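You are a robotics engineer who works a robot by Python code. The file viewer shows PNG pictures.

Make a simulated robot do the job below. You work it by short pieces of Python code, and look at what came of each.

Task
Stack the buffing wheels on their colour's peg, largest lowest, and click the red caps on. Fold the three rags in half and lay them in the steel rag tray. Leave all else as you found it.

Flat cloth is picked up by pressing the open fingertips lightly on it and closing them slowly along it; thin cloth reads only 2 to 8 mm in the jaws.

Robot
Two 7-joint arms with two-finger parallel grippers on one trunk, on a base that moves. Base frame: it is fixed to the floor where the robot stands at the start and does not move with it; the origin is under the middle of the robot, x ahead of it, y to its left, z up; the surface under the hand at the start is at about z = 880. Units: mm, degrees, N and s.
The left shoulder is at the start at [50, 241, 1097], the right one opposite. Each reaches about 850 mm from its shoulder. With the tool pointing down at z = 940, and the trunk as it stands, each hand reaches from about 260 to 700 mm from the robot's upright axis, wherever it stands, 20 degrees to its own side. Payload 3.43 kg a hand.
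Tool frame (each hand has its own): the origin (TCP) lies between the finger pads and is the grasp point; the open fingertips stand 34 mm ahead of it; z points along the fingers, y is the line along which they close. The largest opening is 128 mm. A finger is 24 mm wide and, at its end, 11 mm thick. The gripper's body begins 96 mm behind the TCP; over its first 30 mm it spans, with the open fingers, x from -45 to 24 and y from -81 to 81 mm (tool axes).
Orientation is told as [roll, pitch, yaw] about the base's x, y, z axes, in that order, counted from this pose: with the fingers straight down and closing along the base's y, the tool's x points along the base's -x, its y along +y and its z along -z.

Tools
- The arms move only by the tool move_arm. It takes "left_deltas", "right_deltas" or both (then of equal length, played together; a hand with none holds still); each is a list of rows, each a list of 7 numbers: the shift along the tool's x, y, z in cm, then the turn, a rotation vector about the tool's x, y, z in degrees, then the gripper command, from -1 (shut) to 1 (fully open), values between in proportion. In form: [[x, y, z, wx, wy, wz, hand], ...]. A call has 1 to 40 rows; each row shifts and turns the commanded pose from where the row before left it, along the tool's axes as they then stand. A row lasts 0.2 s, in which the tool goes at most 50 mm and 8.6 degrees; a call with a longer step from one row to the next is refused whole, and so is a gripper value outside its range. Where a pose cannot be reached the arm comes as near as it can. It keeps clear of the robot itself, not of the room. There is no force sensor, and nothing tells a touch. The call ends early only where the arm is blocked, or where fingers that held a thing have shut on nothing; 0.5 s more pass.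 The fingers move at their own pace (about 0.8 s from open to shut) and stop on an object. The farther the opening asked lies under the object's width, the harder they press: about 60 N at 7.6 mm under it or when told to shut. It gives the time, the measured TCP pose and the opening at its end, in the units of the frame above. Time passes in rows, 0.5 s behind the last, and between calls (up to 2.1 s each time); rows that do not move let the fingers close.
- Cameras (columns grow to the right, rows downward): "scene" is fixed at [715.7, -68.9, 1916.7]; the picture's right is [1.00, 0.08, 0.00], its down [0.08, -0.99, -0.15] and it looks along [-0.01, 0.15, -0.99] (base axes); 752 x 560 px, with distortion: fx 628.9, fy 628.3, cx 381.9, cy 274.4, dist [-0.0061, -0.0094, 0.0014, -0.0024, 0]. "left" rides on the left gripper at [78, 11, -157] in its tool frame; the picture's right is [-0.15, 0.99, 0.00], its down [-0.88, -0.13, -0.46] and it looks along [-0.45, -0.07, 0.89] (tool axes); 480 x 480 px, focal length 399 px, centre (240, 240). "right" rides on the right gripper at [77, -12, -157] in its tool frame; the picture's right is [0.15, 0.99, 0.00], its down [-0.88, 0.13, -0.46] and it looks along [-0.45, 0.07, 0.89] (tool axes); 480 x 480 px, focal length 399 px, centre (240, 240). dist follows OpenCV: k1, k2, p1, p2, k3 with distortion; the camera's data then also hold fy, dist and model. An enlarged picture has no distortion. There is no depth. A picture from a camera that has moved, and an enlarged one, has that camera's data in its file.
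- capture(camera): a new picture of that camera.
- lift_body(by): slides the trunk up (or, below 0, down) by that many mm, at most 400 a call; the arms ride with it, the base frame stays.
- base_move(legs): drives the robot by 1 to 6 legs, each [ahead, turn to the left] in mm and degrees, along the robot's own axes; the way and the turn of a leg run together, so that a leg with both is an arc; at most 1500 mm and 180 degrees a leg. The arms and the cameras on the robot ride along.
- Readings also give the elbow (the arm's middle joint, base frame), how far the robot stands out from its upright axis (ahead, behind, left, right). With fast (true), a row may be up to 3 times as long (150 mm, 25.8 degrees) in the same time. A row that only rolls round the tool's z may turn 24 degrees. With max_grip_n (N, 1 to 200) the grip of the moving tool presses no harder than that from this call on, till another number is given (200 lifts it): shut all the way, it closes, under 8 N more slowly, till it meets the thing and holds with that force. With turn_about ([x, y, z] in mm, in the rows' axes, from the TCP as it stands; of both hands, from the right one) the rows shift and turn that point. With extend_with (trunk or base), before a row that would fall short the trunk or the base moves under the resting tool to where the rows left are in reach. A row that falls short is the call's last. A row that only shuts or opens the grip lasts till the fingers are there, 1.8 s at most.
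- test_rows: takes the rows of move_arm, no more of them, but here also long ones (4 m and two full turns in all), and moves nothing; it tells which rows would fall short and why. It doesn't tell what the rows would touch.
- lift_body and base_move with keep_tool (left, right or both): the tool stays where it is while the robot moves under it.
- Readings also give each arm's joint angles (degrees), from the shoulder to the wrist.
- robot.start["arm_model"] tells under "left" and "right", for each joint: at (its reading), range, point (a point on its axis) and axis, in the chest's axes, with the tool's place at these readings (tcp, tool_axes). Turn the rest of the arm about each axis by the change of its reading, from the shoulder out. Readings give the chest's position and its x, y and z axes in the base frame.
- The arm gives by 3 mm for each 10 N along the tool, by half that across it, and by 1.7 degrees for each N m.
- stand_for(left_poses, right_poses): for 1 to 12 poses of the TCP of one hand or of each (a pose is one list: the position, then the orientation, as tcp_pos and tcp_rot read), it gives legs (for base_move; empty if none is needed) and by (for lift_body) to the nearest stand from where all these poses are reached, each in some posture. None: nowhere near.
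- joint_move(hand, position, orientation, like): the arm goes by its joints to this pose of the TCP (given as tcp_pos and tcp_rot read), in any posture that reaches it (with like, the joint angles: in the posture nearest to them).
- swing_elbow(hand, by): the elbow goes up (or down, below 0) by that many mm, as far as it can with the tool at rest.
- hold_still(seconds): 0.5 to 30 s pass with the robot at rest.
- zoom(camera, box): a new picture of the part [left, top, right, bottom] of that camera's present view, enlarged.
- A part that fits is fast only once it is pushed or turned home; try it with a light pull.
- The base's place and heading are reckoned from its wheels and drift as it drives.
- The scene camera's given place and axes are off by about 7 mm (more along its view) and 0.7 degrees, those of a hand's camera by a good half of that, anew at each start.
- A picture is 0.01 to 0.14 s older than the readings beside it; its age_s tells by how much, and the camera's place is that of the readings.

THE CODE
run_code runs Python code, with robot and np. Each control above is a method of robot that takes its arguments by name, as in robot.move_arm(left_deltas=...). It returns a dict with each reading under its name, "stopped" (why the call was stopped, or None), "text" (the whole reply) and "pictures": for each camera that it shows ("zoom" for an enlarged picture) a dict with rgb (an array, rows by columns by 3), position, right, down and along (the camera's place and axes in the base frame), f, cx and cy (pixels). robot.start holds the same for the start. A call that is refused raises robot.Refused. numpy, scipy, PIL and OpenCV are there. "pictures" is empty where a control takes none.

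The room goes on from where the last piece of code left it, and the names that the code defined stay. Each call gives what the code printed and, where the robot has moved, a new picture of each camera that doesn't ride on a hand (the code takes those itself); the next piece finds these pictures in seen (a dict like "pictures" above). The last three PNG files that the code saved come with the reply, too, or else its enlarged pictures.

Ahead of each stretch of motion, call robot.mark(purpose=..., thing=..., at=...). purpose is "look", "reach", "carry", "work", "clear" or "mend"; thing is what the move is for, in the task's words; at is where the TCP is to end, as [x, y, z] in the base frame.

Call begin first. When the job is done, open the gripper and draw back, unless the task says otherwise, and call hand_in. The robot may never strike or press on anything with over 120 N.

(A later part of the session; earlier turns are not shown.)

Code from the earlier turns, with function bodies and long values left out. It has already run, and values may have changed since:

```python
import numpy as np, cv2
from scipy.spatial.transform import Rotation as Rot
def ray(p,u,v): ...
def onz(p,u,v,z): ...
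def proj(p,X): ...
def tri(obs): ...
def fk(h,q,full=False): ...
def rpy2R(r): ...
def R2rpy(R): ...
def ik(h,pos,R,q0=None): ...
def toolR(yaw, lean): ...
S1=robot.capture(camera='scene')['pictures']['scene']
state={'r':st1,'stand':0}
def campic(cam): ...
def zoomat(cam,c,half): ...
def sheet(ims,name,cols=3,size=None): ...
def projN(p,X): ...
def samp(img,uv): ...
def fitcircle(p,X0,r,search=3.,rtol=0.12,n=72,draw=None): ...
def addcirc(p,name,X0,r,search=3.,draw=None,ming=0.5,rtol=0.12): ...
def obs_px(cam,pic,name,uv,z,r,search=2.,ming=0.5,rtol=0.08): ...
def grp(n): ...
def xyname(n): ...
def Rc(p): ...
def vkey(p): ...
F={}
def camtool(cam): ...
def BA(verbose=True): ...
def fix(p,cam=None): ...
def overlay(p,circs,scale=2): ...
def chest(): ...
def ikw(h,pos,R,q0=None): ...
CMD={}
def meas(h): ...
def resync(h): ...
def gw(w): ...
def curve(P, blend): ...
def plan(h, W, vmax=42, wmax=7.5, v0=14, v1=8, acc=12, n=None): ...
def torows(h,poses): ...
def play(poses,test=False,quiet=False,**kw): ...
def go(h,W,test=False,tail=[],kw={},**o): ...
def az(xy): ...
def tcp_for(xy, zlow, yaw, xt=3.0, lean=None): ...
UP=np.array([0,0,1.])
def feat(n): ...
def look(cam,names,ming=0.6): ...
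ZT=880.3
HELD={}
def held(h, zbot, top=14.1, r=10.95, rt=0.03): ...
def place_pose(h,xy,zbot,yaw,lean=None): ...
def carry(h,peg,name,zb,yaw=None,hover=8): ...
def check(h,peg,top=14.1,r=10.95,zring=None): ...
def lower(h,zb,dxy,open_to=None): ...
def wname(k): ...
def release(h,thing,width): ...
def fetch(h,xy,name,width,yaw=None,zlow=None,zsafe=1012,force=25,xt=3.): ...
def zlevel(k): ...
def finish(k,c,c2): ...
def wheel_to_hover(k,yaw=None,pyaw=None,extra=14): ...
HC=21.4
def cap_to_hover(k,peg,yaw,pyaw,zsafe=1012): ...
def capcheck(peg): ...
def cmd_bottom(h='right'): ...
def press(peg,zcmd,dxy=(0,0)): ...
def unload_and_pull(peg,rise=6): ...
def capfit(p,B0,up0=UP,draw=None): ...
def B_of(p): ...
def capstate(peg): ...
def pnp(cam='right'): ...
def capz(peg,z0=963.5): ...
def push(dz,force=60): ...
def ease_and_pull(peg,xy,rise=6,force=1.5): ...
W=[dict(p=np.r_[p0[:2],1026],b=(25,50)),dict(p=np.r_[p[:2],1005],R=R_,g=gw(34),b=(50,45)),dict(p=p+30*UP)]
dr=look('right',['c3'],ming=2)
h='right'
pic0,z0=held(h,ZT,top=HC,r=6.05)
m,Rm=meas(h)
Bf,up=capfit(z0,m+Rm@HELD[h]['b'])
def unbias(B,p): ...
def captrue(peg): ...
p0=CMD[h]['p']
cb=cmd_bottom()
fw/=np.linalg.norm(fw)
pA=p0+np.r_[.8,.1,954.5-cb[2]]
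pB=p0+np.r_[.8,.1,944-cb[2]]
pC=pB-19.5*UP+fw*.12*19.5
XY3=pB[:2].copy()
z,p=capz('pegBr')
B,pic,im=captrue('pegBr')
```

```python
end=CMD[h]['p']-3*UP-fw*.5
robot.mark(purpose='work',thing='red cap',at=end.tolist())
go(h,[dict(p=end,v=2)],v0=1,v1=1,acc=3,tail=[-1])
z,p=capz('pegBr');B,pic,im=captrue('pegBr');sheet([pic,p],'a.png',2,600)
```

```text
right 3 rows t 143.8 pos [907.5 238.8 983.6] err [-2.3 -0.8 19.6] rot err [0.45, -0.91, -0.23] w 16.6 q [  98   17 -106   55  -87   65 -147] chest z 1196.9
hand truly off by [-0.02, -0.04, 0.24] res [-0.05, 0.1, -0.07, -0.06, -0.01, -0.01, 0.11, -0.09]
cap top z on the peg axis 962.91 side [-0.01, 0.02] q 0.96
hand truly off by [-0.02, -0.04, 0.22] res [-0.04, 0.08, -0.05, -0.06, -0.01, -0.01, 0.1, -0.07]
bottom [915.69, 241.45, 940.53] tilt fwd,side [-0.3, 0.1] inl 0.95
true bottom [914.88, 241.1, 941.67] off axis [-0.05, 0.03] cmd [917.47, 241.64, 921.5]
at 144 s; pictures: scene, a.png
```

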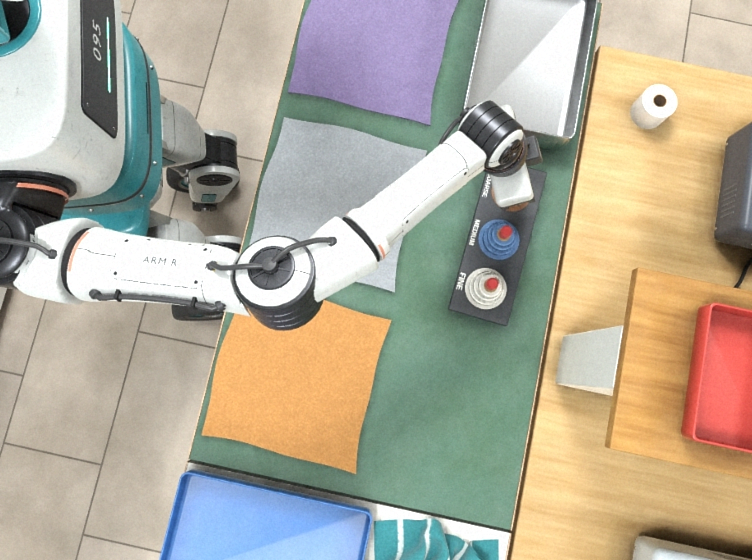

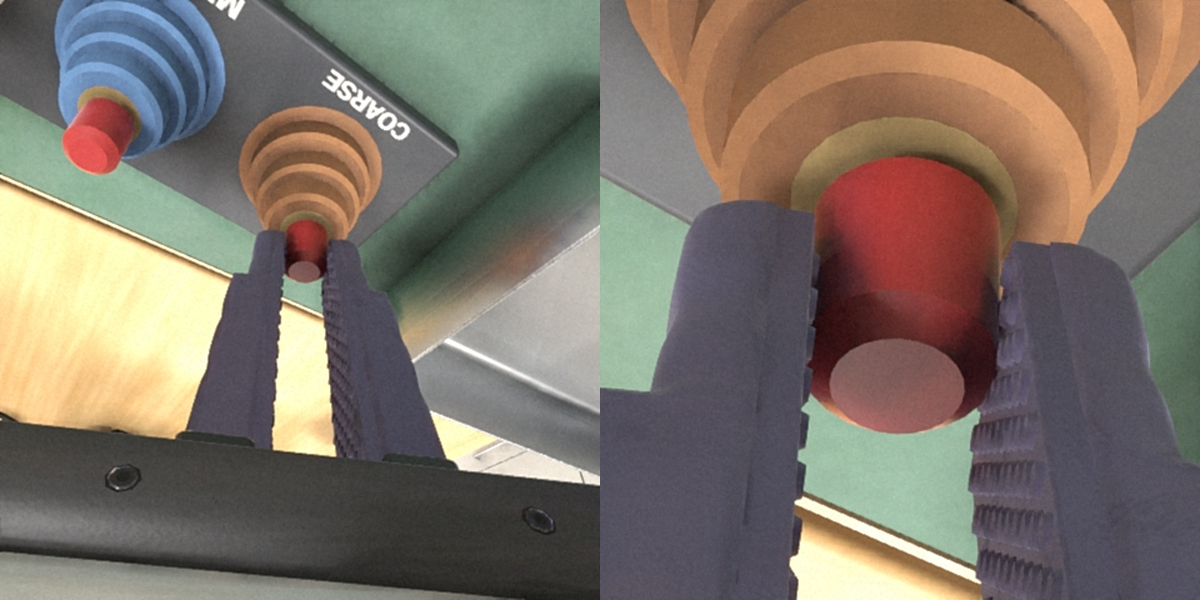

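```python
a,b=ease_and_pull('pegBr',XY3-[.6,0]);sheet([a,b],'a.png',2,600)
```

```text
right 3 rows t 145.2 pos [907.7 238.9 983.7] err [ 0.2 -0.1  1. ] rot err [0.26, -0.55, -0.07] w 16.6 q [  98   17 -106   56  -87   66 -146] chest z 1196.8
hand truly off by [0.13, 0.09, 0.03] res [0.01, 0.15, -0.06, 0.03, 0.01, 0.02, -0.03, -0.16]
cap top z on the peg axis 962.92 side [-0.01, 0.02] q 0.96
right 3 rows t 146.4 pos [907.8 239.  986.3] err [ 0.3 -0.  -3.4] rot err [-0.12, 0.07, -0.13] w 17.6 q [  99   17 -106   55  -86   67 -147] chest z 1196.8
hand truly off by [-0.19, -0.03, -0.38] res [0.12, 0.18, -0.04, 0.12, 0.03, 0.09, -0.24, -0.22]
cap top z on the peg axis 962.59 side [-0.07, 0.17] q 0.9
at 146 s; pictures: scene, a.png
```

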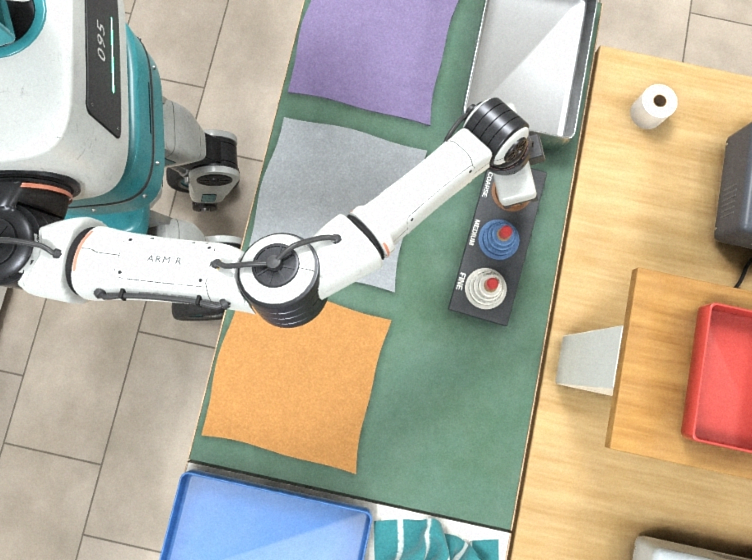

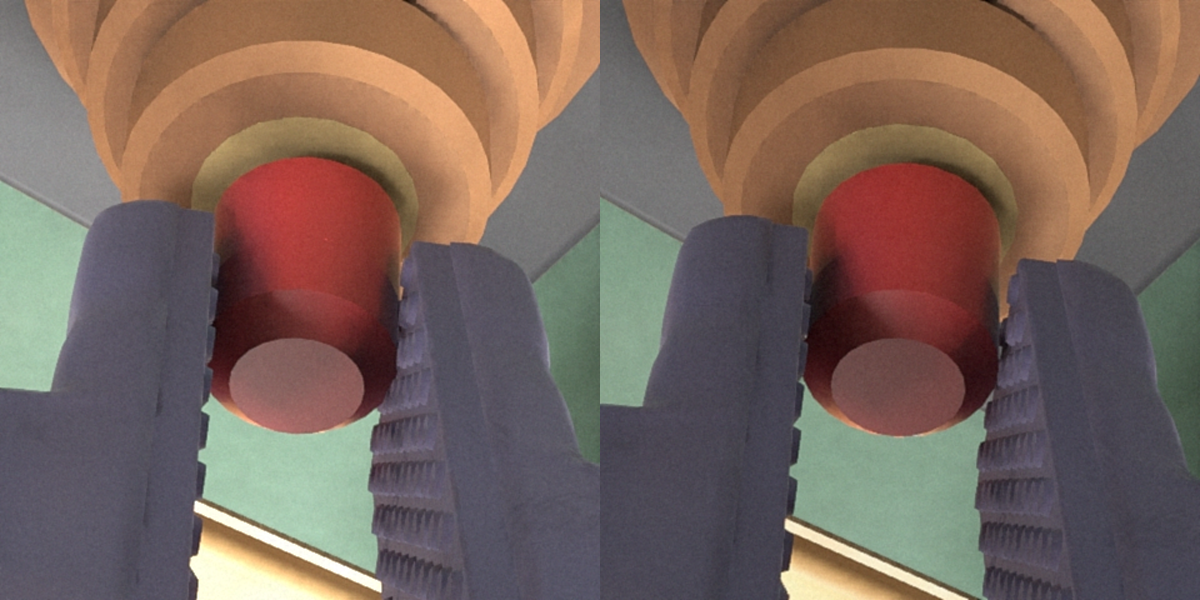

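```python
release('right','red cap',34)
z,p=capz('pegBr',962.9)
TA=np.radians(-7.7);U=np.array([np.cos(TA),np.sin(TA),0]);V=np.array([-np.sin(TA),np.cos(TA),0])
def uv(X):X=np.asarray(X);return np.stack([X[...,:2]@U[:2],X[...,:2]@V[:2]],-1)
def XY(u,v,z=0):return u*U+v*V+z*UP
def ortho(p,z,u0,u1,v0,v1,s=1.5,cam=None):
    q=fix(p,cam);uu,vv=np.meshgrid(np.arange(u0,u1,1/s),np.arange(v1,v0,-1/s));P=uu[...,None]*U+vv[...,None]*V+z*UP
    d=P-q['position'];w=d@q['along'];x=d@q['right']/w;y=d@q['down']/w
    if 'dist' in q:
        k1,k2,p1,p2,k3=q['dist'];r2=x*x+y*y;f_=1+k1*r2+k2*r2*r2;x,y=x*f_+2*p1*x*y+p2*(r2+2*x*x),y*f_+p1*(r2+2*y*y)+2*p2*x*y
    mx=(q['cx']+q['f']*x-.5).astype(np.float32);my=(q['cy']+q.get('fy',q['f'])*y-.5).astype(np.float32);mx[w<=0]=-9
    return cv2.remap(q['rgb'],mx,my,cv2.INTER_CUBIC)
def grid(im,u0,u1,v0,v1,s=1.5,step=50):
    im=im.copy()
    for u in range(int(np.ceil(u0/step)*step),int(u1),step):
        x=int((u-u0)*s);im[:,x]=im[:,x]//2+np.array([127,127,0],np.uint8);cv2.putText(im,str(u),(x+2,12),0,.4,(255,255,0),1)
    for v in range(int(np.ceil(v0/step)*step),int(v1),step):
        y=int((v1-v)*s)
        if y<im.shape[0]:im[y]=im[y]//2+np.array([127,127,0],np.uint8);cv2.putText(im,str(v),(2,y-2),0,.4,(255,255,0),1)
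    return im
box=(430,1000,-200,780);L3=dict(campic('left'),cam='left',stand=1)
sheet([grid(ortho(dict(S1,cam='scene'),883,*box),*box),grid(ortho(L3,883,*box),*box)],'a.png',2)
TZ=[zoomat('left',c,60) for c in((110,330),(300,340))];sheet(TZ+[L3],'b.png',3,600)
```

```text
hand truly off by [1.01, -0.22, -0.09] res [-0.01, 0.17, -0.09, -0.12, 0.05, -0.07, 0.14, -0.22]
cap top z on the peg axis 962.77 side [-0.03, 0.07] q 0.86
at 147 s; pictures: scene, a.png, b.png
```

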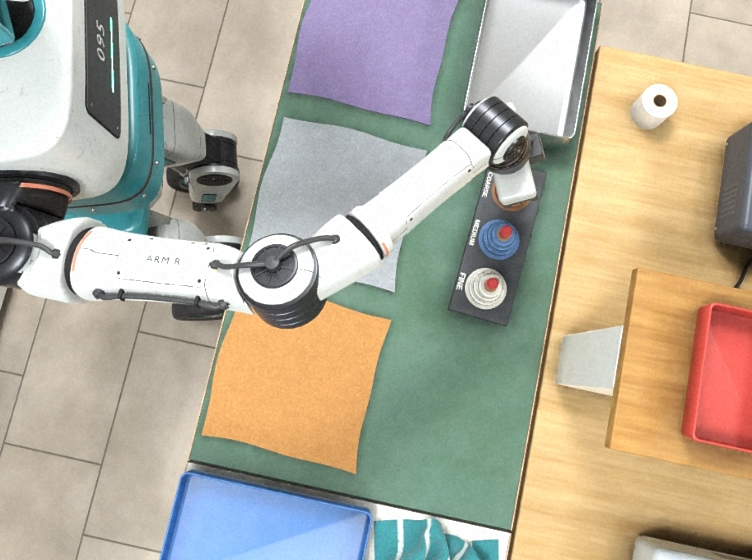

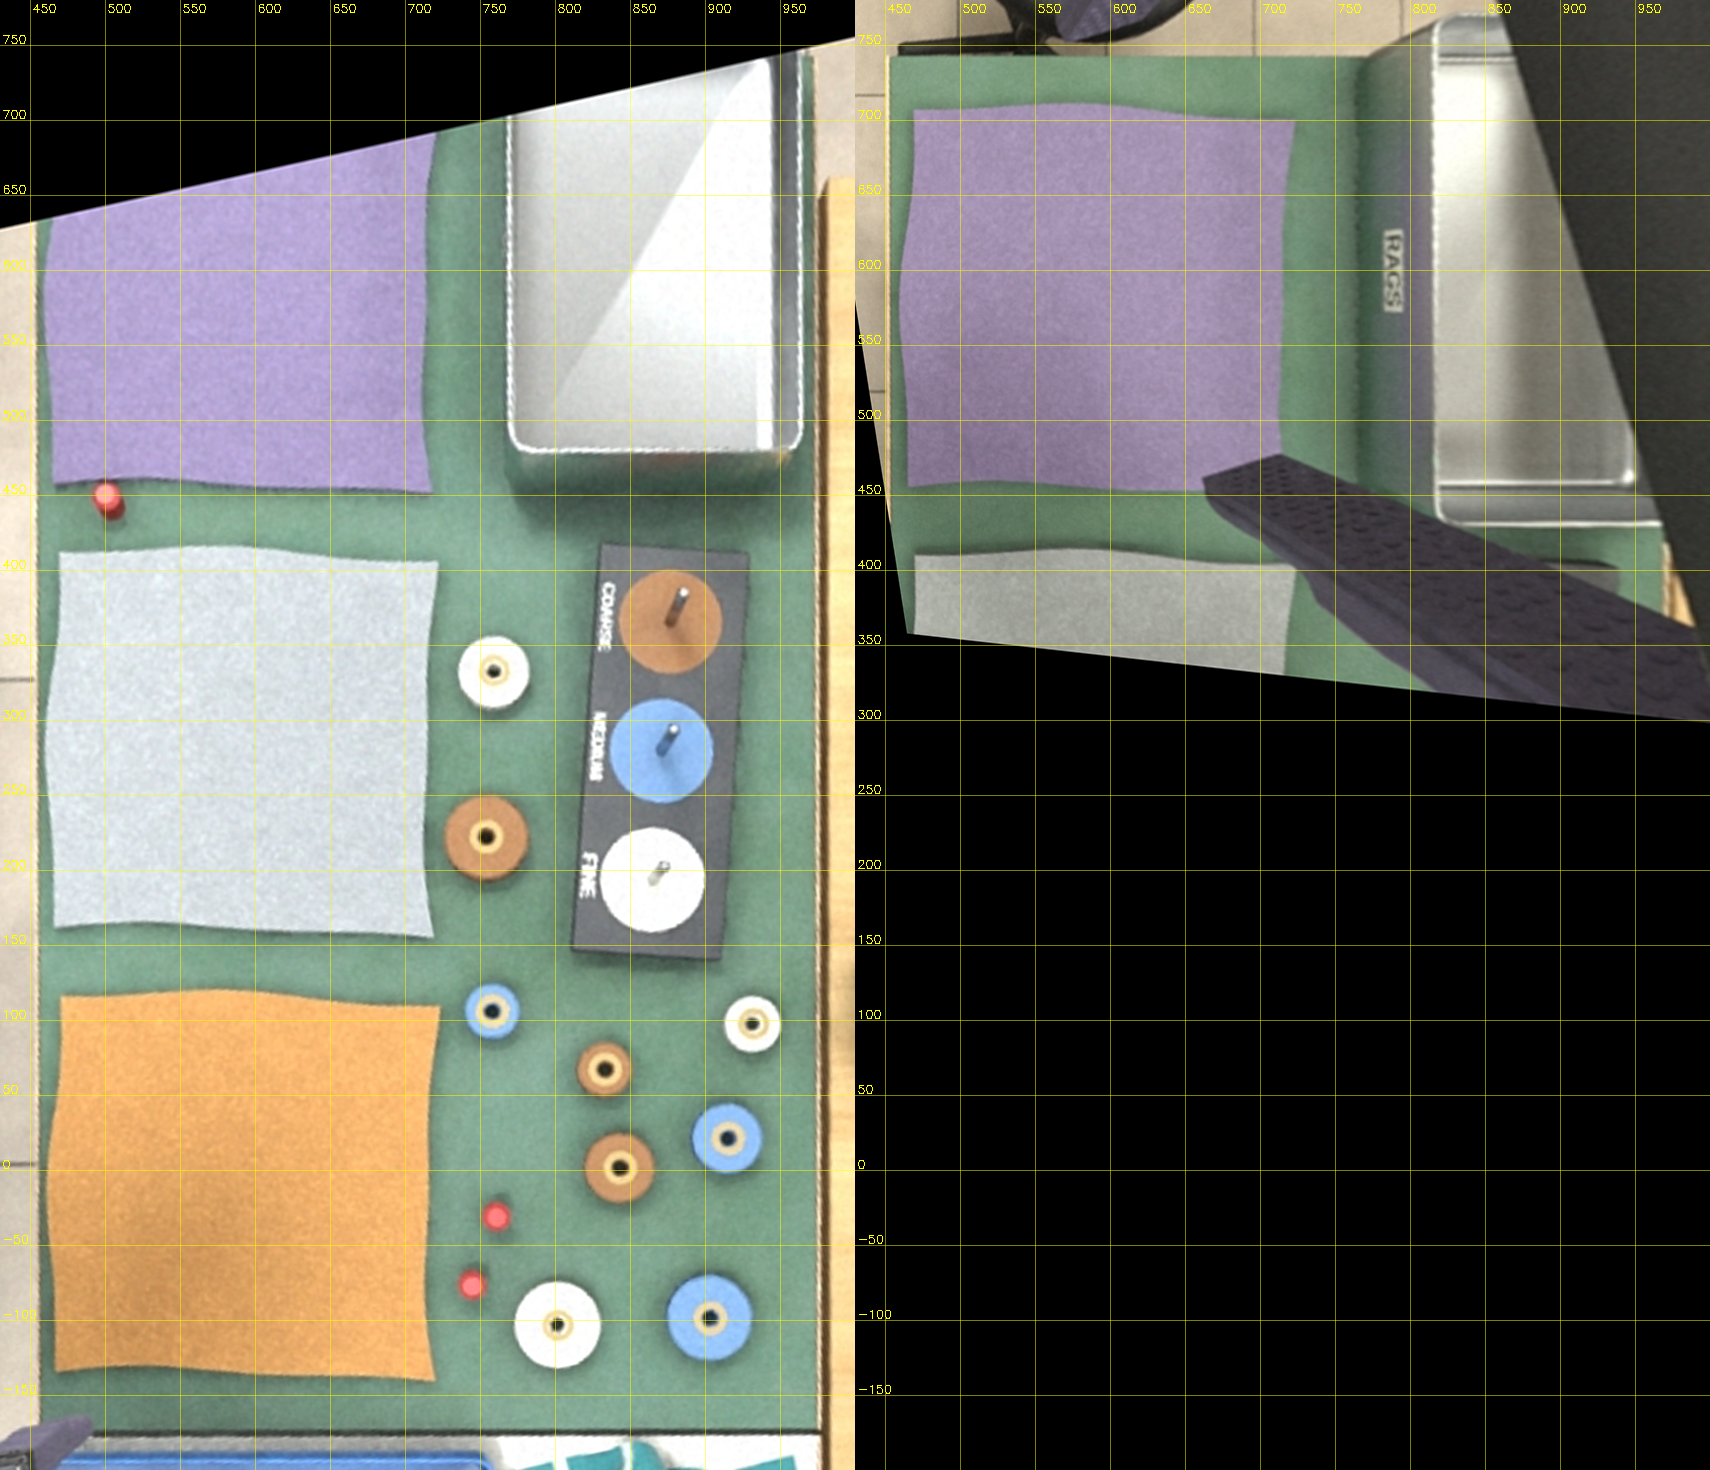

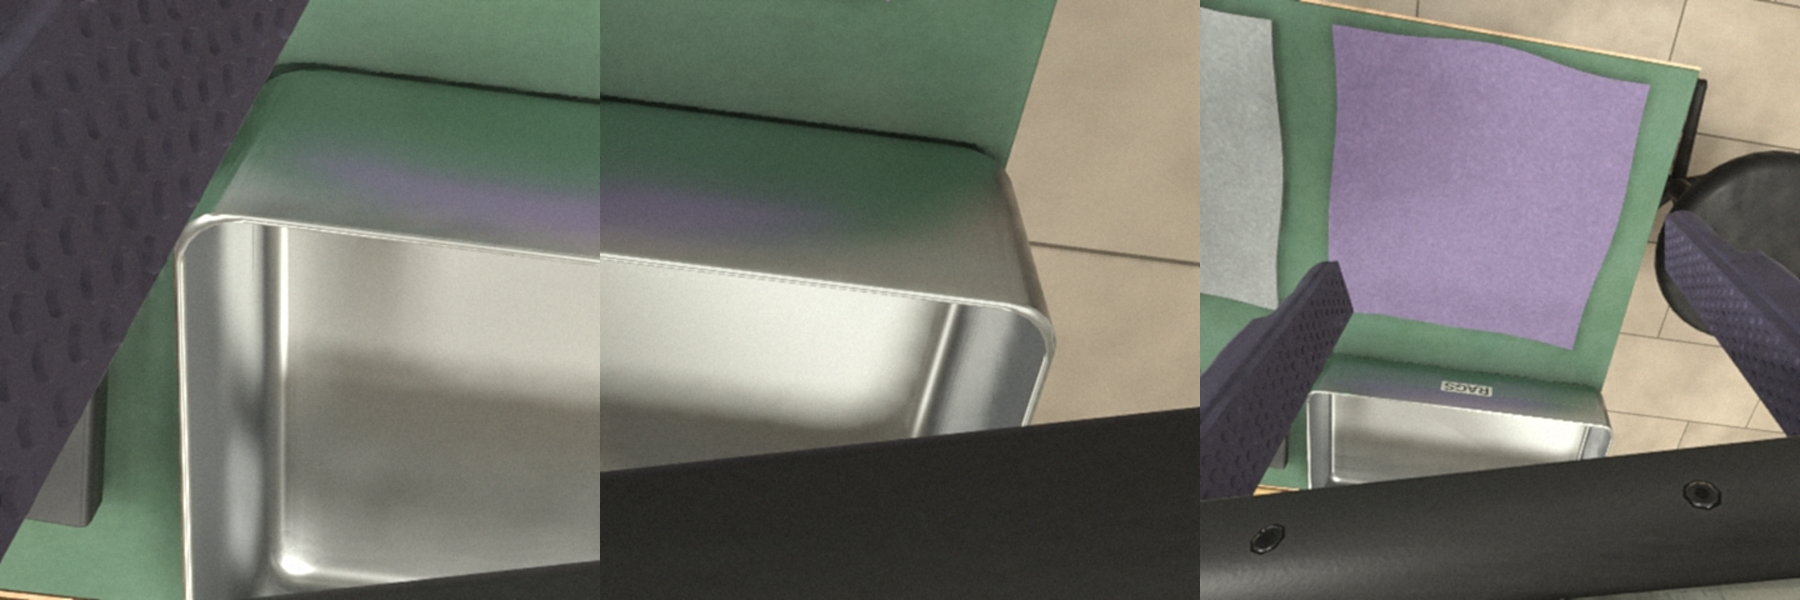

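```python
TAd=np.degrees(TA)
def clothR(lean=0,dyaw=0):  # closing along u, tool x along +v; lean>0: fingers point to +u
    return Rot.from_rotvec(-V*np.radians(lean)).as_matrix()@rpy2R([0,0,TAd-90+dyaw])
def ctcp(u,v,z,lean=0,dyaw=0):
    R_=clothR(lean,dyaw);return XY(u,v,z)-34*R_[:,2],R_
def to_here(stand,p,R_):
    u0,v0,hd=stand;c,A=chest();A1=Rot.from_euler('z',hd+TAd,degrees=True).as_matrix();c1=XY(u0,v0,c[2])
    return c+A@A1.T@(p-c1),A@A1.T@R_
c_,A_=chest();print('now',uv(c_),np.degrees(np.arctan2(A_[1,0],A_[0,0]))-TAd)
def chk(stand,seq,rows=False):
    q={h:None for h in('left','right')};P={h:[] for h in q}
    for (u,vc,z,lean) in seq:
        s=f'{u,vc,z,lean}'
        for h,sg in(('left',1),('right',-1)):
            p,R_=to_here(stand,*ctcp(u,vc+95*sg,z,lean));q[h],e=ikw(h,p,R_,q[h]);s+=f' {h[0]} {np.round(q[h]).astype(int)} {e:.0f}';P[h].append(dict(p=p,R=R_,g=0))
        print(s)
    if rows:play(P,test=True)
for hd in(-15,-25):
    print('A',hd);chk((173,291,hd),[(593,-12,1000,0),(593,-12,881,0)],True)
for st in((173,500,5),(173,560,0)):
    print('B',st);chk(st,[(800,599,1060,20),(900,599,990,35),(835,599,890,20),(800,599,1000,20),(591,285,950,0),(591,285,881,0),(590,581,950,0),(590,581,881,0)],True)
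```

```text
now [173.2 290.8] 17.45904245791101
A -15
(593, -12, 1000, 0) l [ 107   -7 -100   66  110  -86   -4] 0 r [ 116   45 -115   88  -71   85  -67] 0
(593, -12, 881, 0) l [  96   -8 -108   67  103  -75   -2] 0 r [ 105   44 -120   89  -79   71  -65] 0
every row is in reach
A -25
(593, -12, 1000, 0) l [ 108    8 -101   80  109  -85    4] 0 r [ 112   28 -113   75  -68   84  -73] 0
(593, -12, 881, 0) l [  97    6 -109   81  100  -74    7] 0 r [ 101   27 -117   76  -75   71  -71] 0
every row is in reach
B (173, 500, 5)
(800, 599, 1060, 20) l [ 112   23 -106   70   98  -75  -49] 0 r [ 114    9 -109   65  -79   77  -30] 0
(900, 599, 990, 35) l [ 102   18 -110   61   84  -54  -46] 0 r [ 105    4 -117   57  -95   58  -27] 0
(835, 599, 890, 20) l [  95   18 -111   61   91  -59  -49] 0 r [  97    4 -116   57  -88   62  -30] 0
(800, 599, 1000, 20) l [ 107   24 -108   74   94  -70  -45] 0 r [ 109    9 -111   69  -83   71  -26] 0
(591, 285, 950, 0) l [ 104  -17 -102   66  109  -81  -15] 0 r [ 117   72 -117  116  -83   86  -43] 0
(591, 285, 881, 0) l [  97  -18 -108   65  105  -75  -15] 0 r [ 109   71 -121  116  -90   76  -42] 0
(590, 581, 950, 0) l [ 110   35 -111  107  104  -77  -27] 0 r [ 109   21 -107  103  -75   76   -7] 0
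(590, 581, 881, 0) l [ 103   34 -115  107   96  -70  -25] 0 r [ 102   19 -112  102  -82   70   -5] 0
every row is in reach
B (173, 560, 0)
(800, 599, 1060, 20) l [ 114   23 -107   74   97  -76  -40] 0 r [ 114   11 -108   67  -79   76  -36] 0
(900, 599, 990, 35) l [ 103   19 -112   66   81  -56  -36] 0 r [ 104    6 -115   58  -95   56  -32] 0
(835, 599, 890, 20) l [  96   19 -112   66   88  -60  -39] 0 r [  96    6 -115   57  -88   61  -36] 0
(800, 599, 1000, 20) l [ 109   24 -109   78   93  -71  -36] 0 r [ 109   11 -111   70  -83   70  -32] 0
(591, 285, 950, 0) l [ 94 -20 -90  58  94 -90 -12] 6 r [ 116   70 -117  108  -83   85  -55] 0
(591, 285, 881, 0) l [ 83 -20 -90  58  83 -88 -12] 6 r [ 109   69 -121  108  -88   75  -54] 0
(590, 581, 950, 0) l [ 88  34 -83 109  90 -96 -16] 0 r [ 110   24 -109  105  -75   76  -14] 0
(590, 581, 881, 0) l [ 82  34 -88 108  82 -89 -16] 0 r [ 103   23 -114  104  -82   69  -12] 0
left hand would fall short: row 5, 6 (row 5: the arm would meet the robot's body; short by 28.0 mm and 1.0 degrees; another posture of the arm reaches the last pose; with extend_with the robot looks for a place from which the rows are in reach)
at 147 s; pictures: scene
```

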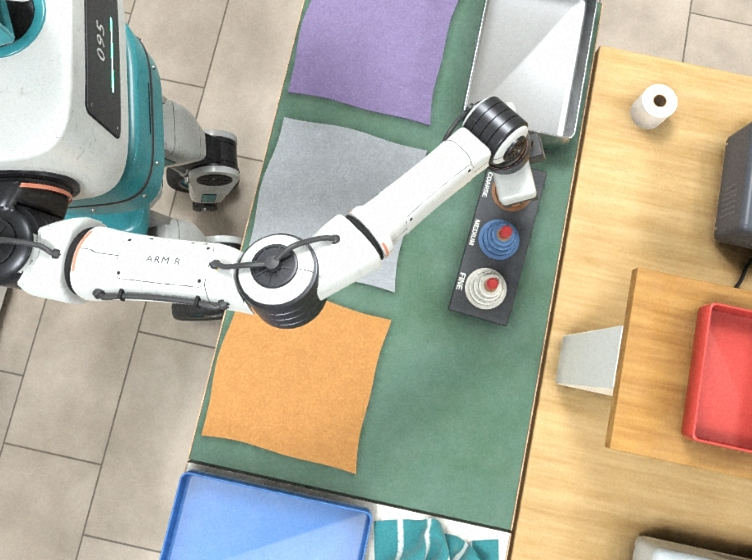

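```python
OPEN=56;HALF=95
for h in('left',):resync(h)
SA=(173.2,290.8,-15)
pr,Rr=to_here(SA,*ctcp(593,-12-HALF,985));pl,Rl=to_here(SA,*ctcp(595,-12+HALF,985))
p0=CMD['right']['p']
Wr=[dict(p=p0+75*UP,b=(35,60)),dict(p=pr,R=Rr,g=gw(OPEN))];Wl=[dict(p=pl,R=Rl,g=gw(OPEN))]
Pr=plan('right',Wr,v0=8);Pl=plan('left',Wl,n=len(Pr)) if len(plan('left',Wl))<=len(Pr) else plan('left',Wl)
print(len(Pr),len(Pl),[round(np.linalg.norm(a['p']-b['p'])) for a,b in zip(Pr,Pl)],[round(a['p'][2]) for a in Pr])
t=play(dict(left=Pl,right=Pr),test=True)
assert 'every row' in t['text']
robot.mark(purpose='reach',thing='orange rag',at=ctcp(593,-12-HALF,881)[0].tolist())
play(dict(left=Pl,right=Pr),max_grip_n=30)
r=robot.base_move(legs=[[0,-32.5]]);print(r['text']);state['r']=r
for h in('left','right'):resync(h);print(h,uv(CMD[h]['p']),R2rpy(CMD[h]['R']))
def hp(cam):return dict(campic(cam),cam=cam,stand=state['stand'])
box=(430,780,-200,200);L4,R4=hp('left'),hp('right')
sheet([grid(ortho(x,883,*box,s=1.8),*box,s=1.8) for x in(L4,R4)],'a.png',2);sheet([L4,R4],'b.png',2,600)
```

```text
16 16 [430, 409, 384, 365, 346, 327, 309, 291, 274, 257, 240, 224, 210, 200, 195, 190] [1003, 1026, 1053, 1055, 1055, 1053, 1049, 1045, 1042, 1038, 1034, 1030, 1026, 1023, 1020, 1019]
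every row is in reach
left 16 rows t 151.5 pos [ 680.4  252.9 1019. ] err [-0.2 -0.1  0. ] rot err [-0.04, 0.09, -0.06] w 55.1 q [ 105   -7 -100   66  108  -86   -4] chest z 1196.8
right 16 rows t 151.5 pos [ 758.6   79.9 1018.4] err [ 0.2  0.3 -0.6] rot err [-0.17, 0.14, 0.04] w 55.6 q [ 112   46 -112   89  -75   85  -66] chest z 1196.8
clock: 153.6
left_tcp_pos: [604.3, 8.1, 1018.6]
left_tcp_rot: [-0.1, 0.0, -97.0]
left_grip_width: 55.1
left_joint angles: [104.6, -6.5, -99.6, 66.5, 107.9, -85.8, -3.9]
left_elbow: [602.0, 308.0, 1271.1]
right_tcp_pos: [579.4, -180.5, 1019.3]
right_tcp_rot: [-0.1, 0.0, -96.9]
right_grip_width: 55.6
right_joint angles: [111.8, 45.9, -111.3, 88.8, -74.8, 85.2, -65.6]
right_elbow: [288.0, -252.0, 1275.0]
trunk travel left (down, up): [-368.0, 33.0]
robot x, y, heading: [212.4, 263.7, -22.0]
stands out: [580.0, 280.0, 300.0, 520.0]
chest position: [210.9, 265.2, 1196.8]
chest axes: [[0.9273, -0.3743, -0.0002], [0.3743, 0.9273, -0.0004], [0.0003, 0.0003, 1.0]]
left [597.8  89. ] [ -0.1   0.  -97. ]
right [ 598.4 -101.2] [ -0.1   0.  -96.9]
at 154 s; pictures: scene, a.png, b.png
```

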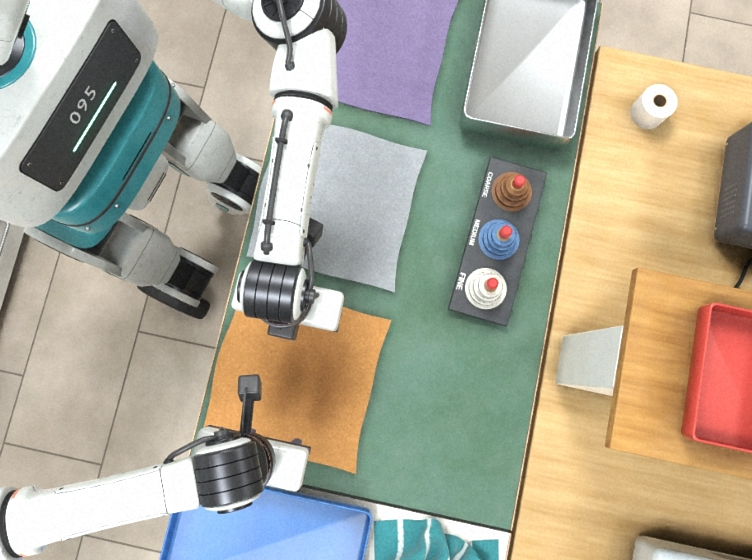

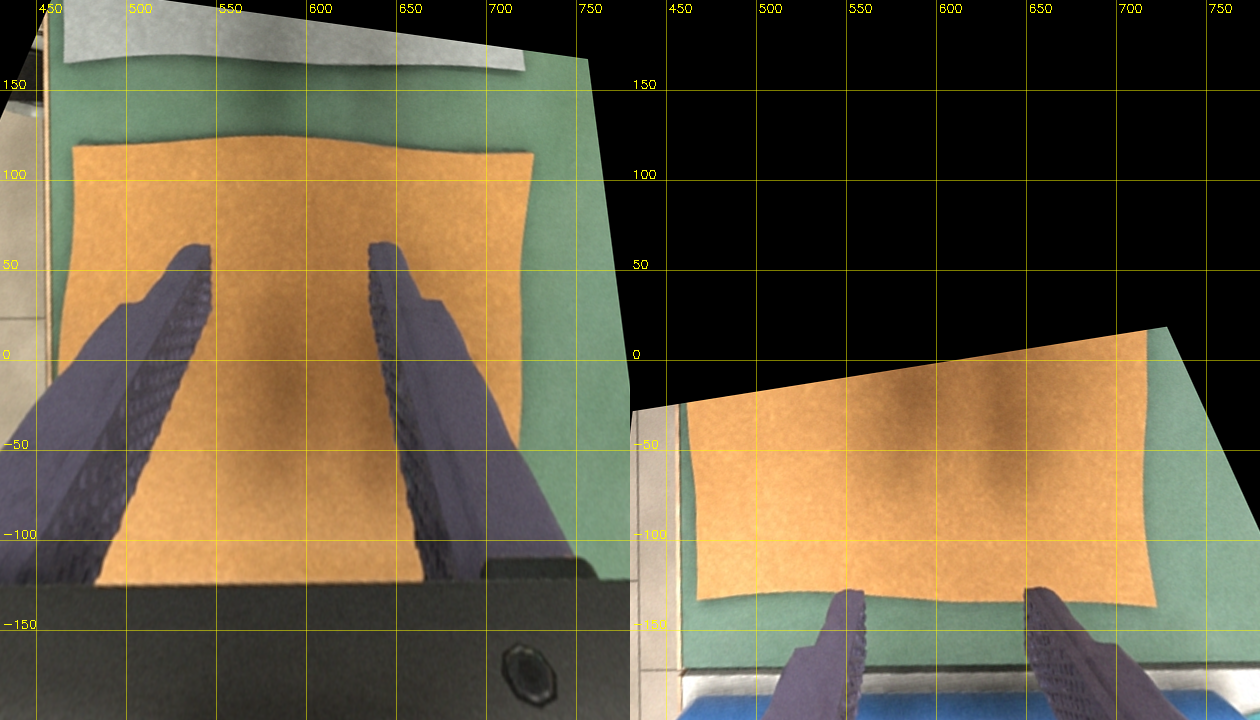

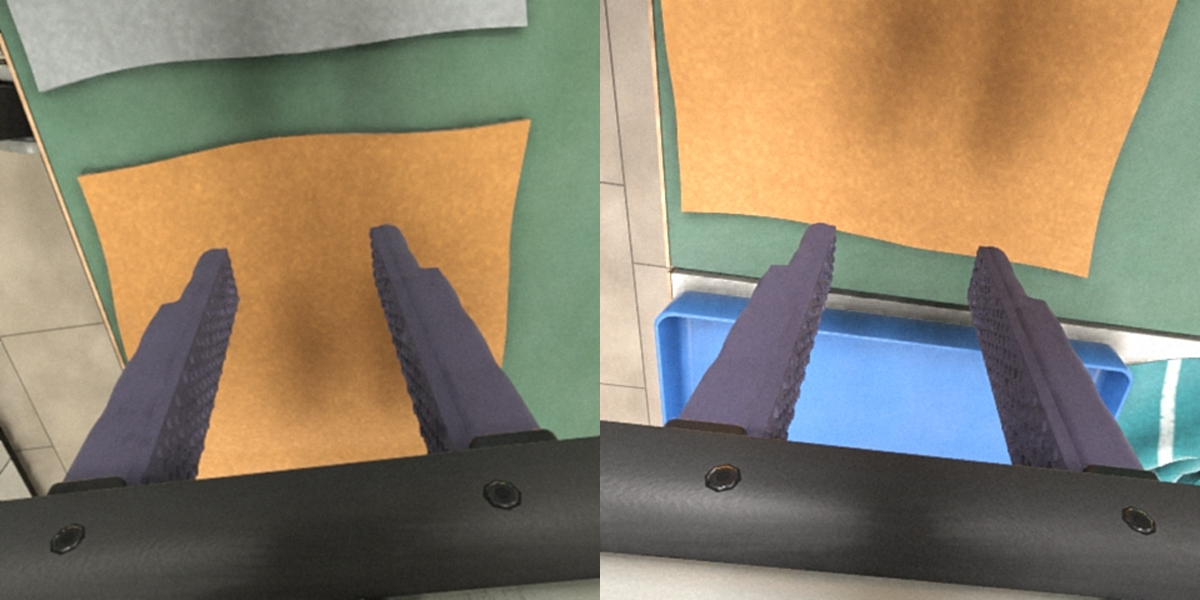

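```python
def go2(Wl,Wr,test=False,tail=[],kw={},**o):
    n=max(len(plan('left',Wl,**o)),len(plan('right',Wr,**o)));P=dict(left=plan('left',Wl,n=n,**o),right=plan('right',Wr,n=n,**o))
    for h in P:
        for g in tail:P[h].append(dict(P[h][-1],g=g))
    return play(P,test,**kw)
def WP(u,v,z,lean=0,dyaw=0,**k):p,R_=ctcp(u,v,z,lean,dyaw);return dict(p=p,R=R_,**k)
def tips():
    for h in('left','right'):
        m,Rm=meas(h);t=m+34*Rm[:,2];print(h,'tips u,v,z',np.r_[uv(t),t[2]],'w',state['r'][h+'_grip_width'])
PL,PR=(596.5,86),(593,-104)
robot.mark(purpose='reach',thing='orange rag',at=ctcp(*PR,881.5)[0].tolist())
go2([WP(*PL,900,0,-1,b=8,g=gw(OPEN)),WP(*PL,881.5,0,-1,v=8)],[WP(*PR,900,0,-1,b=8,g=gw(OPEN)),WP(*PR,881.5,0,-1,v=8)],v1=2.5,acc=8);tips()
def handsheet(name='a.png',zoom=70):
    ps=[hp('left'),hp('right')];zs=[zoomat(c,(240,225),zoom) for c in('left','right')];sheet(ps+zs,name,2,620);return ps
ps=handsheet(zoom=100)
```

```text
Traceback (most recent call last):
  File "code50", line 13, in <module>
    go2([WP(*PL,900,0,-1,b=8,g=gw(OPEN)),WP(*PL,881.5,0,-1,v=8)],[WP(*PR,900,0,-1,b=8,g=gw(OPEN)),WP(*PR,881.5,0,-1,v=8)],v1=2.5,acc=8);tips()
                                         ~~^^^^^^^^^^^^^^^^^^^^
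TypeError: WP() got multiple values for argument 'v'
at 154 s; pictures: none, as the robot has not moved
```

```python
def WP(u_,v_,z,lean=0,dyaw=0,**k):p,R_=ctcp(u_,v_,z,lean,dyaw);return dict(p=p,R=R_,**k)
go2([WP(*PL,900,0,-1,b=8,g=gw(OPEN)),WP(*PL,881.5,0,-1,v=8)],[WP(*PR,900,0,-1,b=8,g=gw(OPEN)),WP(*PR,881.5,0,-1,v=8)],v1=2.5,acc=8);tips()
def handsheet(name='a.png',zoom=70):
    ps=[hp('left'),hp('right')];zs=[zoomat(c,(240,225),zoom) for c in('left','right')];sheet(ps+zs,name,2,620);return ps
ps=handsheet(zoom=100)
```

```text
left 8 rows t 155.4 pos [602.2   5.  918.4] err [-0.4 -0.3  2.9] rot err [0.21, 0.07, -0.1] w 55.1 q [  95   -8 -106   66  102  -77   -5] chest z 1196.4
right 8 rows t 155.4 pos [ 572.8 -183.2  917.8] err [-0.9 -0.7  2.3] rot err [-0.05, -0.3, 0.0] w 55.6 q [ 101   47 -114   91  -82   74  -62] chest z 1196.4
left tips u,v,z [596.   85.8 884.4] w 55.1
right tips u,v,z [ 592.4 -104.8  883.8] w 55.6
at 155 s; pictures: scene, a.png
```

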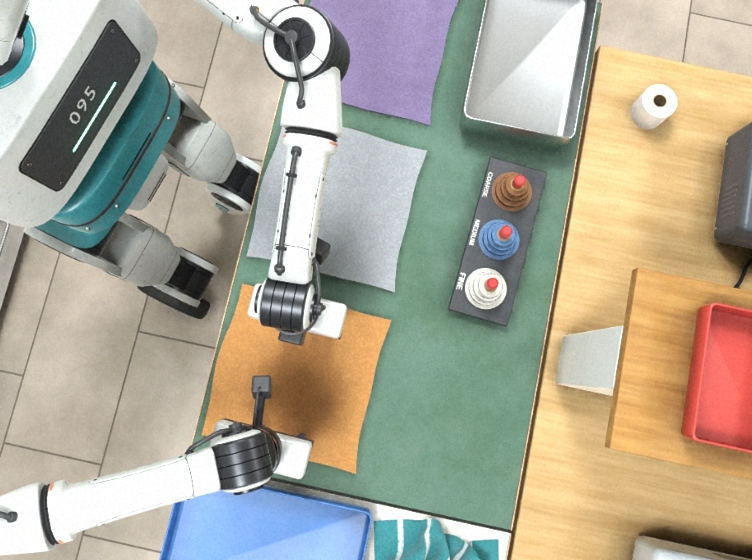

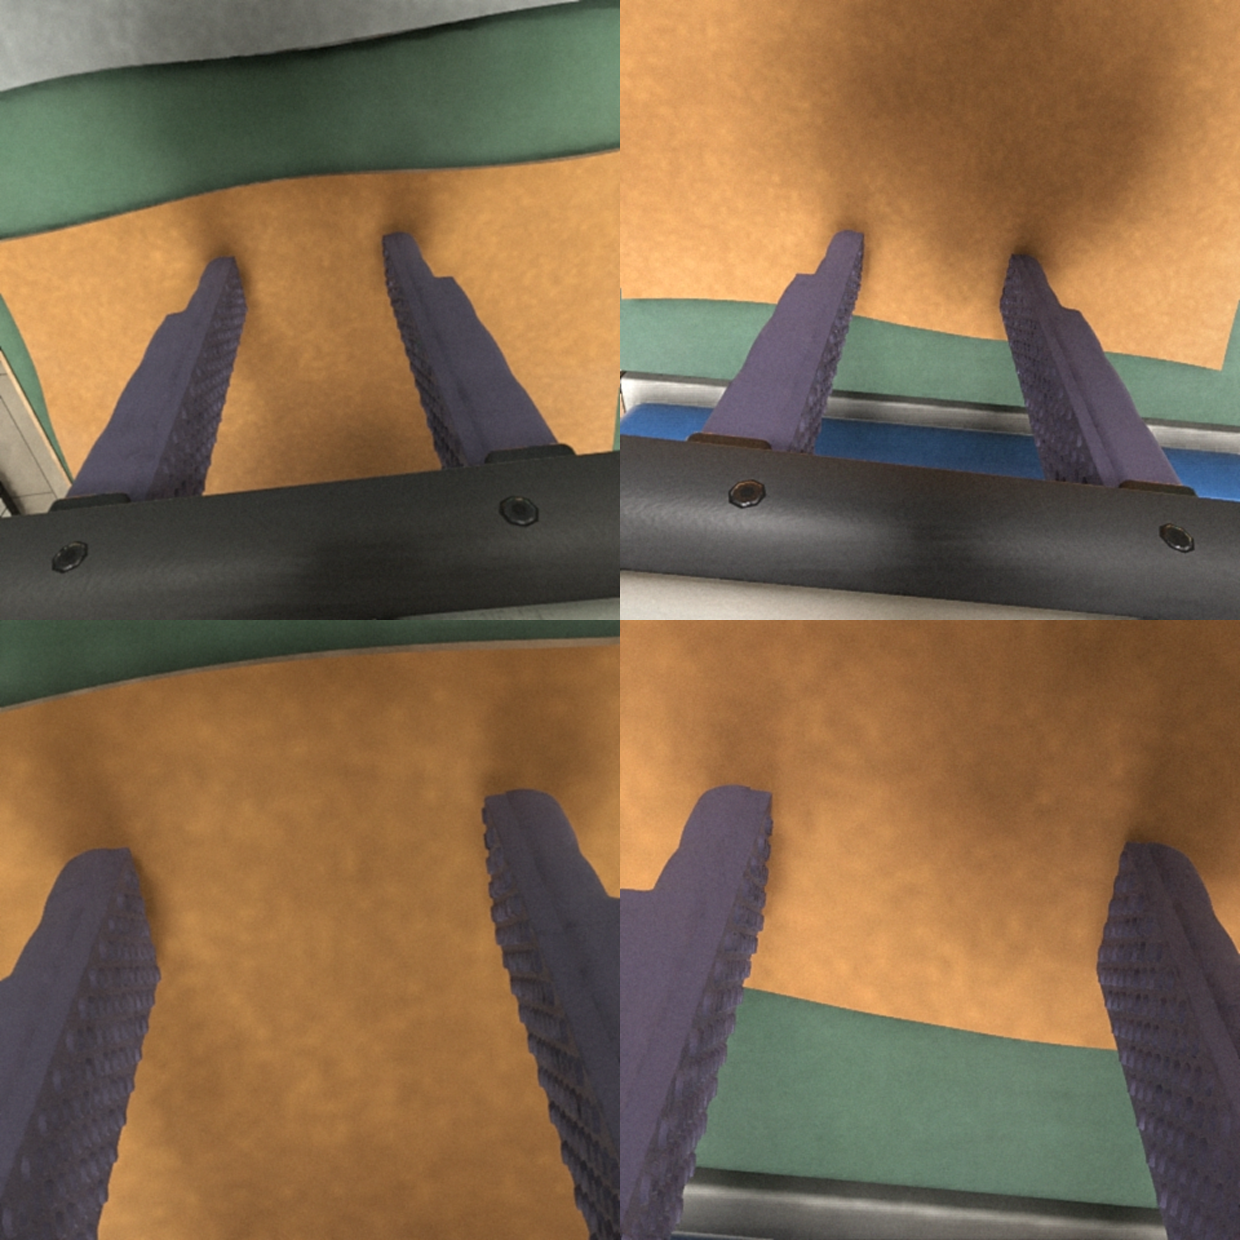

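```python
def pinch(thing,force=30):
    robot.mark(purpose='work',thing=thing,at=CMD['right']['p'].tolist())
    gs=[gw(w) for w in np.linspace(OPEN,14,8)[1:]]+[-1]
    play({h:[dict(CMD[h],g=g) for g in gs] for h in('left','right')},max_grip_n=force);tips()
pinch('orange rag');ps=handsheet(zoom=100)
```

```text
left 8 rows t 157.6 pos [601.5   4.9 919. ] err [-1.1 -0.4  3.5] rot err [-0.02, -0.1, -0.1] w 43.0 q [  95   -8 -106   67  102  -77   -4] chest z 1196.1
right 8 rows t 157.6 pos [ 573.2 -183.   918.2] err [-0.5 -0.5  2.7] rot err [-0.1, 0.02, -0.1] w 43.6 q [ 102   47 -114   90  -82   74  -62] chest z 1196.1
STOPPED stopped in row 2 (left hand): the held thing left the tool; the commanded pose is now the measured one clock: 157.6
left_tcp_pos: [601.5, 4.9, 919.0]
left_tcp_rot: [0.1, 0.0, -98.8]
left_grip_width: 43.0
left_joint angles: [95.2, -8.0, -105.8, 66.6, 101.5, -77.0, -4.2]
left_elbow: [605.0, 298.0, 1218.0]
right_tcp_pos: [573.2, -183.0, 918.2]
right_tcp_rot: [0.0, -0.1, -98.8]
right_grip_width: 43.6
right_joint angles: [101.5, 46.7, -114.3, 90.5, -82.0, 74.2, -62.2]
right_elbow: [293.0, -259.0, 1233.0]
left joints allow a turn about the tool's z of: [160.0, -180.0]
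right joints allow a turn about the tool's z of: [240.0, -110.0]
trunk travel left (down, up): [-367.0, 34.0]
robot x, y, heading: [212.3, 263.6, -22.0]
stands out: [570.0, 280.0, 300.0, 530.0]
chest position: [210.3, 265.2, 1196.1]
chest axes: [[0.9271, -0.3748, 0.0005], [0.3748, 0.9271, -0.0002], [-0.0004, 0.0003, 1.0]]
stopped in row 2 (left hand): the held thing left the tool; the commanded pose is now the measured one
Traceback (most recent call last):
  File "code52", line 6, in <module>
    pinch('orange rag');ps=handsheet(zoom=100)
    ~~~~~^^^^^^^^^^^^^^
  File "code52", line 5, in pinch
    play({h:[dict(CMD[h],g=g) for g in gs] for h in('left','right')},max_grip_n=force);tips()
    ~~~~^^^^^^^^^^^^^^^^^^^^^^^^^^^^^^^^^^^^^^^^^^^^^^^^^^^^^^^^^^^^^^^^^^^^^^^^^^^^^^
  File "code14", line 47, in play
    raise RuntimeError('stopped')
RuntimeError: stopped
at 158 s; pictures: scene
```

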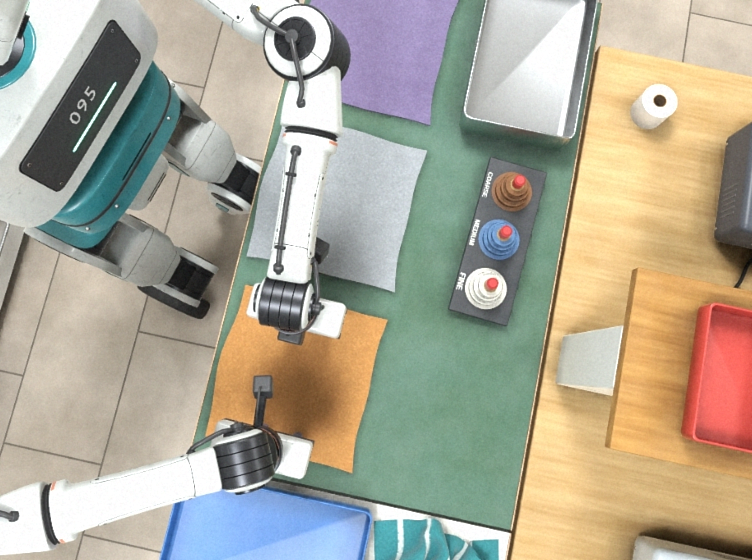

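```python
ps=handsheet(zoom=100)
```

```text
at 158 s; pictures: a.png
```

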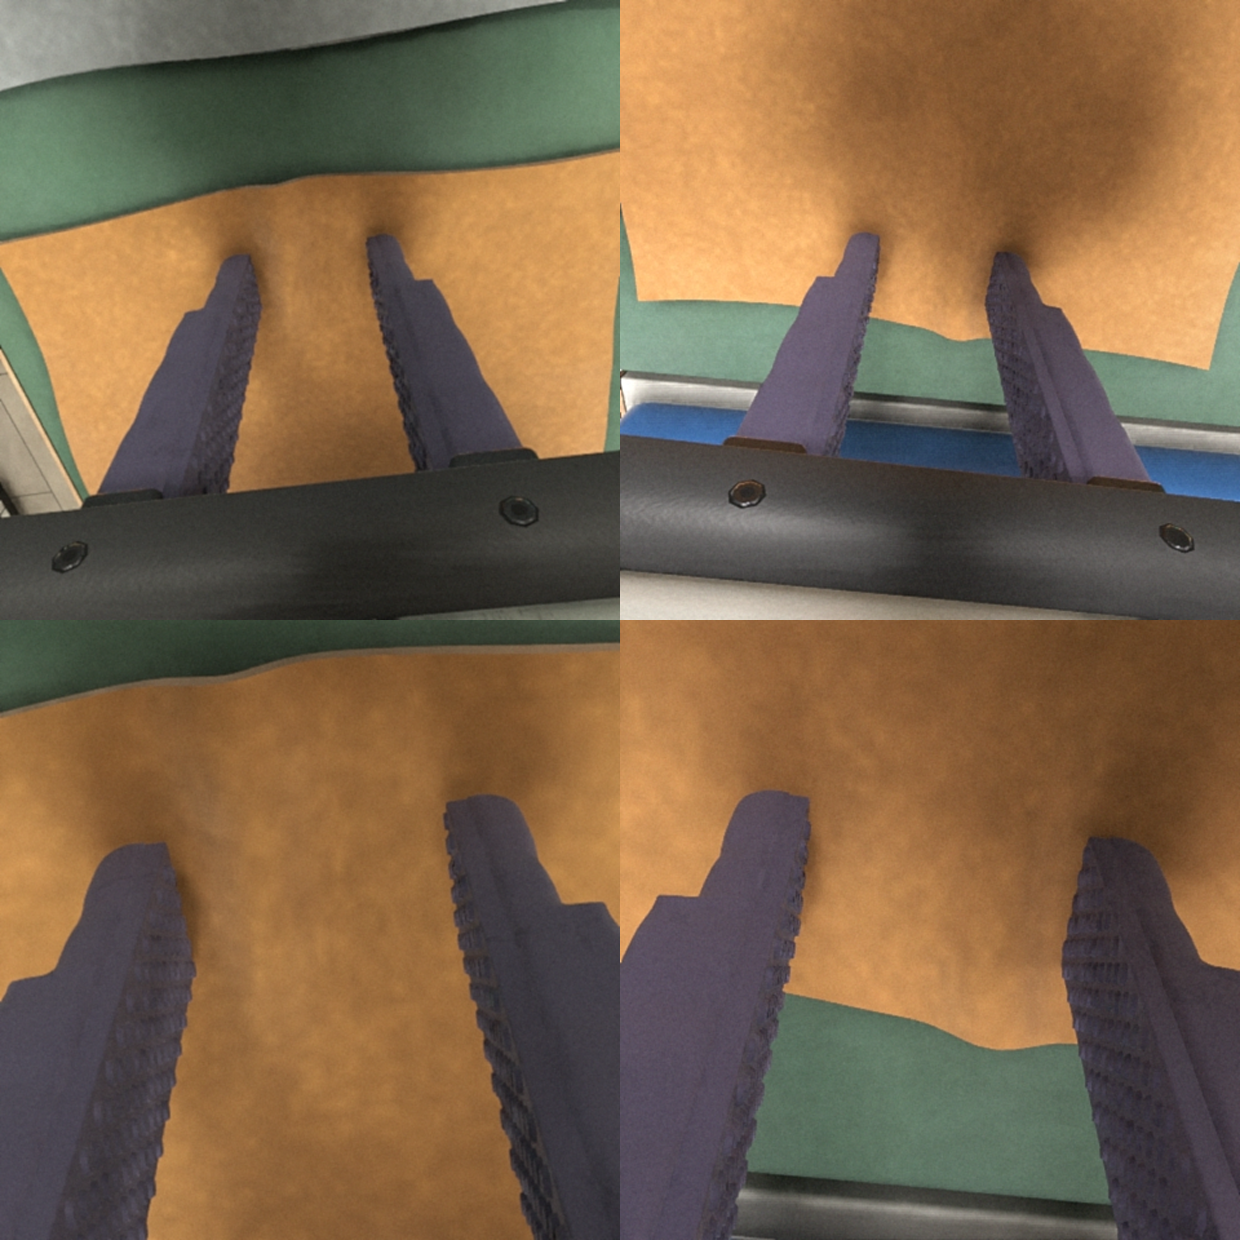

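```python
for h in('left','right'):CMD[h]['g']=gw(43)
robot.mark(purpose='work',thing='orange rag',at=CMD['right']['p'].tolist())
dz=[-2.0,-2.5,-2.8,-2.5,-2.2,-1.9,-1.6,-1.3];ws=[43,37,31,25,19,13,0,0]
play({h:[dict(CMD[h],p=CMD[h]['p']+d*UP,g=gw(w)) for d,w in zip(dz,ws)] for h in('left','right')},max_grip_n=30);tips()
ps=handsheet(zoom=100)
```

```text
left 8 rows t 159.7 pos [601.5   4.7 918.8] err [ 0.  -0.2  1.1] rot err [-0.21, -0.07, -0.1] w 31.1 q [  95   -8 -106   67  101  -77   -4] chest z 1196.1
right 8 rows t 159.7 pos [ 573.5 -183.1  918.3] err [ 0.3 -0.1  1.4] rot err [0.27, -0.24, -0.1] w 31.9 q [ 101   47 -114   91  -82   74  -62] chest z 1196.1
STOPPED stopped in row 3 (right hand): the held thing left the tool; the commanded pose is now the measured one clock: 159.7
left_tcp_pos: [601.5, 4.7, 918.8]
left_tcp_rot: [0.2, -0.2, -98.9]
left_grip_width: 31.1
left_joint angles: [95.2, -7.8, -105.8, 67.0, 101.2, -76.8, -4.0]
left_elbow: [606.0, 299.0, 1218.0]
right_tcp_pos: [573.5, -183.1, 918.3]
right_tcp_rot: [0.2, 0.2, -98.9]
right_grip_width: 31.9
right_joint angles: [101.4, 47.0, -114.1, 90.6, -82.0, 74.1, -62.3]
right_elbow: [292.0, -259.0, 1231.9]
left joints allow a turn about the tool's z of: [160.0, -180.0]
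right joints allow a turn about the tool's z of: [240.0, -110.0]
trunk travel left (down, up): [-367.0, 34.0]
robot x, y, heading: [212.3, 263.6, -22.0]
stands out: [570.0, 280.0, 300.0, 530.0]
chest position: [210.3, 265.2, 1196.1]
chest axes: [[0.9271, -0.3747, 0.0004], [0.3747, 0.9271, -0.0001], [-0.0003, 0.0003, 1.0]]
stopped in row 3 (right hand): the held thing left the tool; the commanded pose is now the measured one
Traceback (most recent call last):
  File "code54", line 5, in <module>
    play({h:[dict(CMD[h],p=CMD[h]['p']+d*UP,g=gw(w)) for d,w in zip(dz,ws)] for h in('left','right')},max_grip_n=30);tips()
    ~~~~^^^^^^^^^^^^^^^^^^^^^^^^^^^^^^^^^^^^^^^^^^^^^^^^^^^^^^^^^^^^^^^^^^^^^^^^^^^^^^^^^^^^^^^^^^^^^^^^^^^^^^^^^^^^
  File "code14", line 47, in play
    raise RuntimeError('stopped')
RuntimeError: stopped
at 160 s; pictures: scene
```

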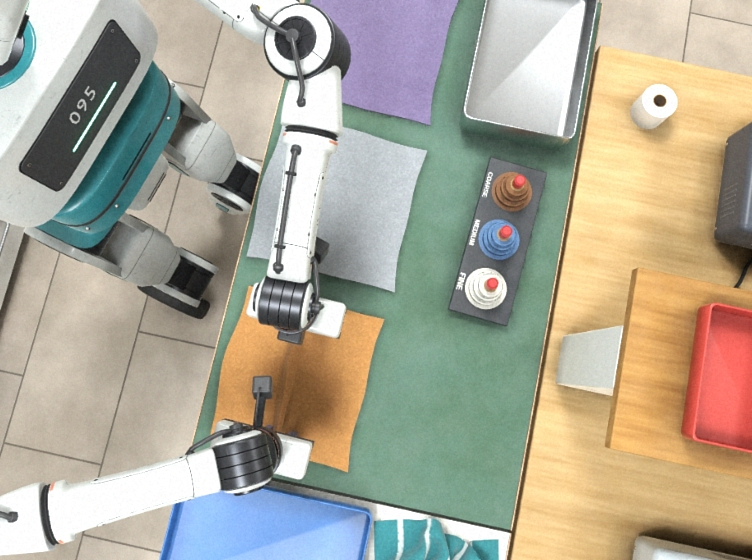

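```python
ps0=[zoomat(c,(240,225),100) for c in('left','right')]
for h in('left','right'):CMD[h]['g']=gw(31)
P={h:[dict(CMD[h],p=CMD[h]['p']-2*UP,g=gw(31)),dict(CMD[h],p=CMD[h]['p']-2*UP,g=-1)] for h in('left','right')}
try: play(P,max_grip_n=7)
except RuntimeError: pass
tips();ps=handsheet(zoom=100);sheet(ps0,'b.png',2,500)
```

```text
left 2 rows t 165.2 pos [601.5   4.9 918.2] err [0.  0.2 1.4] rot err [-0.21, -0.07, 0.0] w 30.1 q [  95   -8 -106   67  101  -76   -4] chest z 1196.2
right 2 rows t 165.2 pos [ 573.7 -183.   917.6] err [0.2 0.1 1.3] rot err [-0.11, -0.08, -0.1] w 8.5 q [ 101   47 -114   90  -82   74  -62] chest z 1196.2
left tips u,v,z [595.6  85.2 884.2] w 30.1
right tips u,v,z [ 593.2 -104.4  883.6] w 8.5
at 165 s; pictures: scene, a.png, b.png
```

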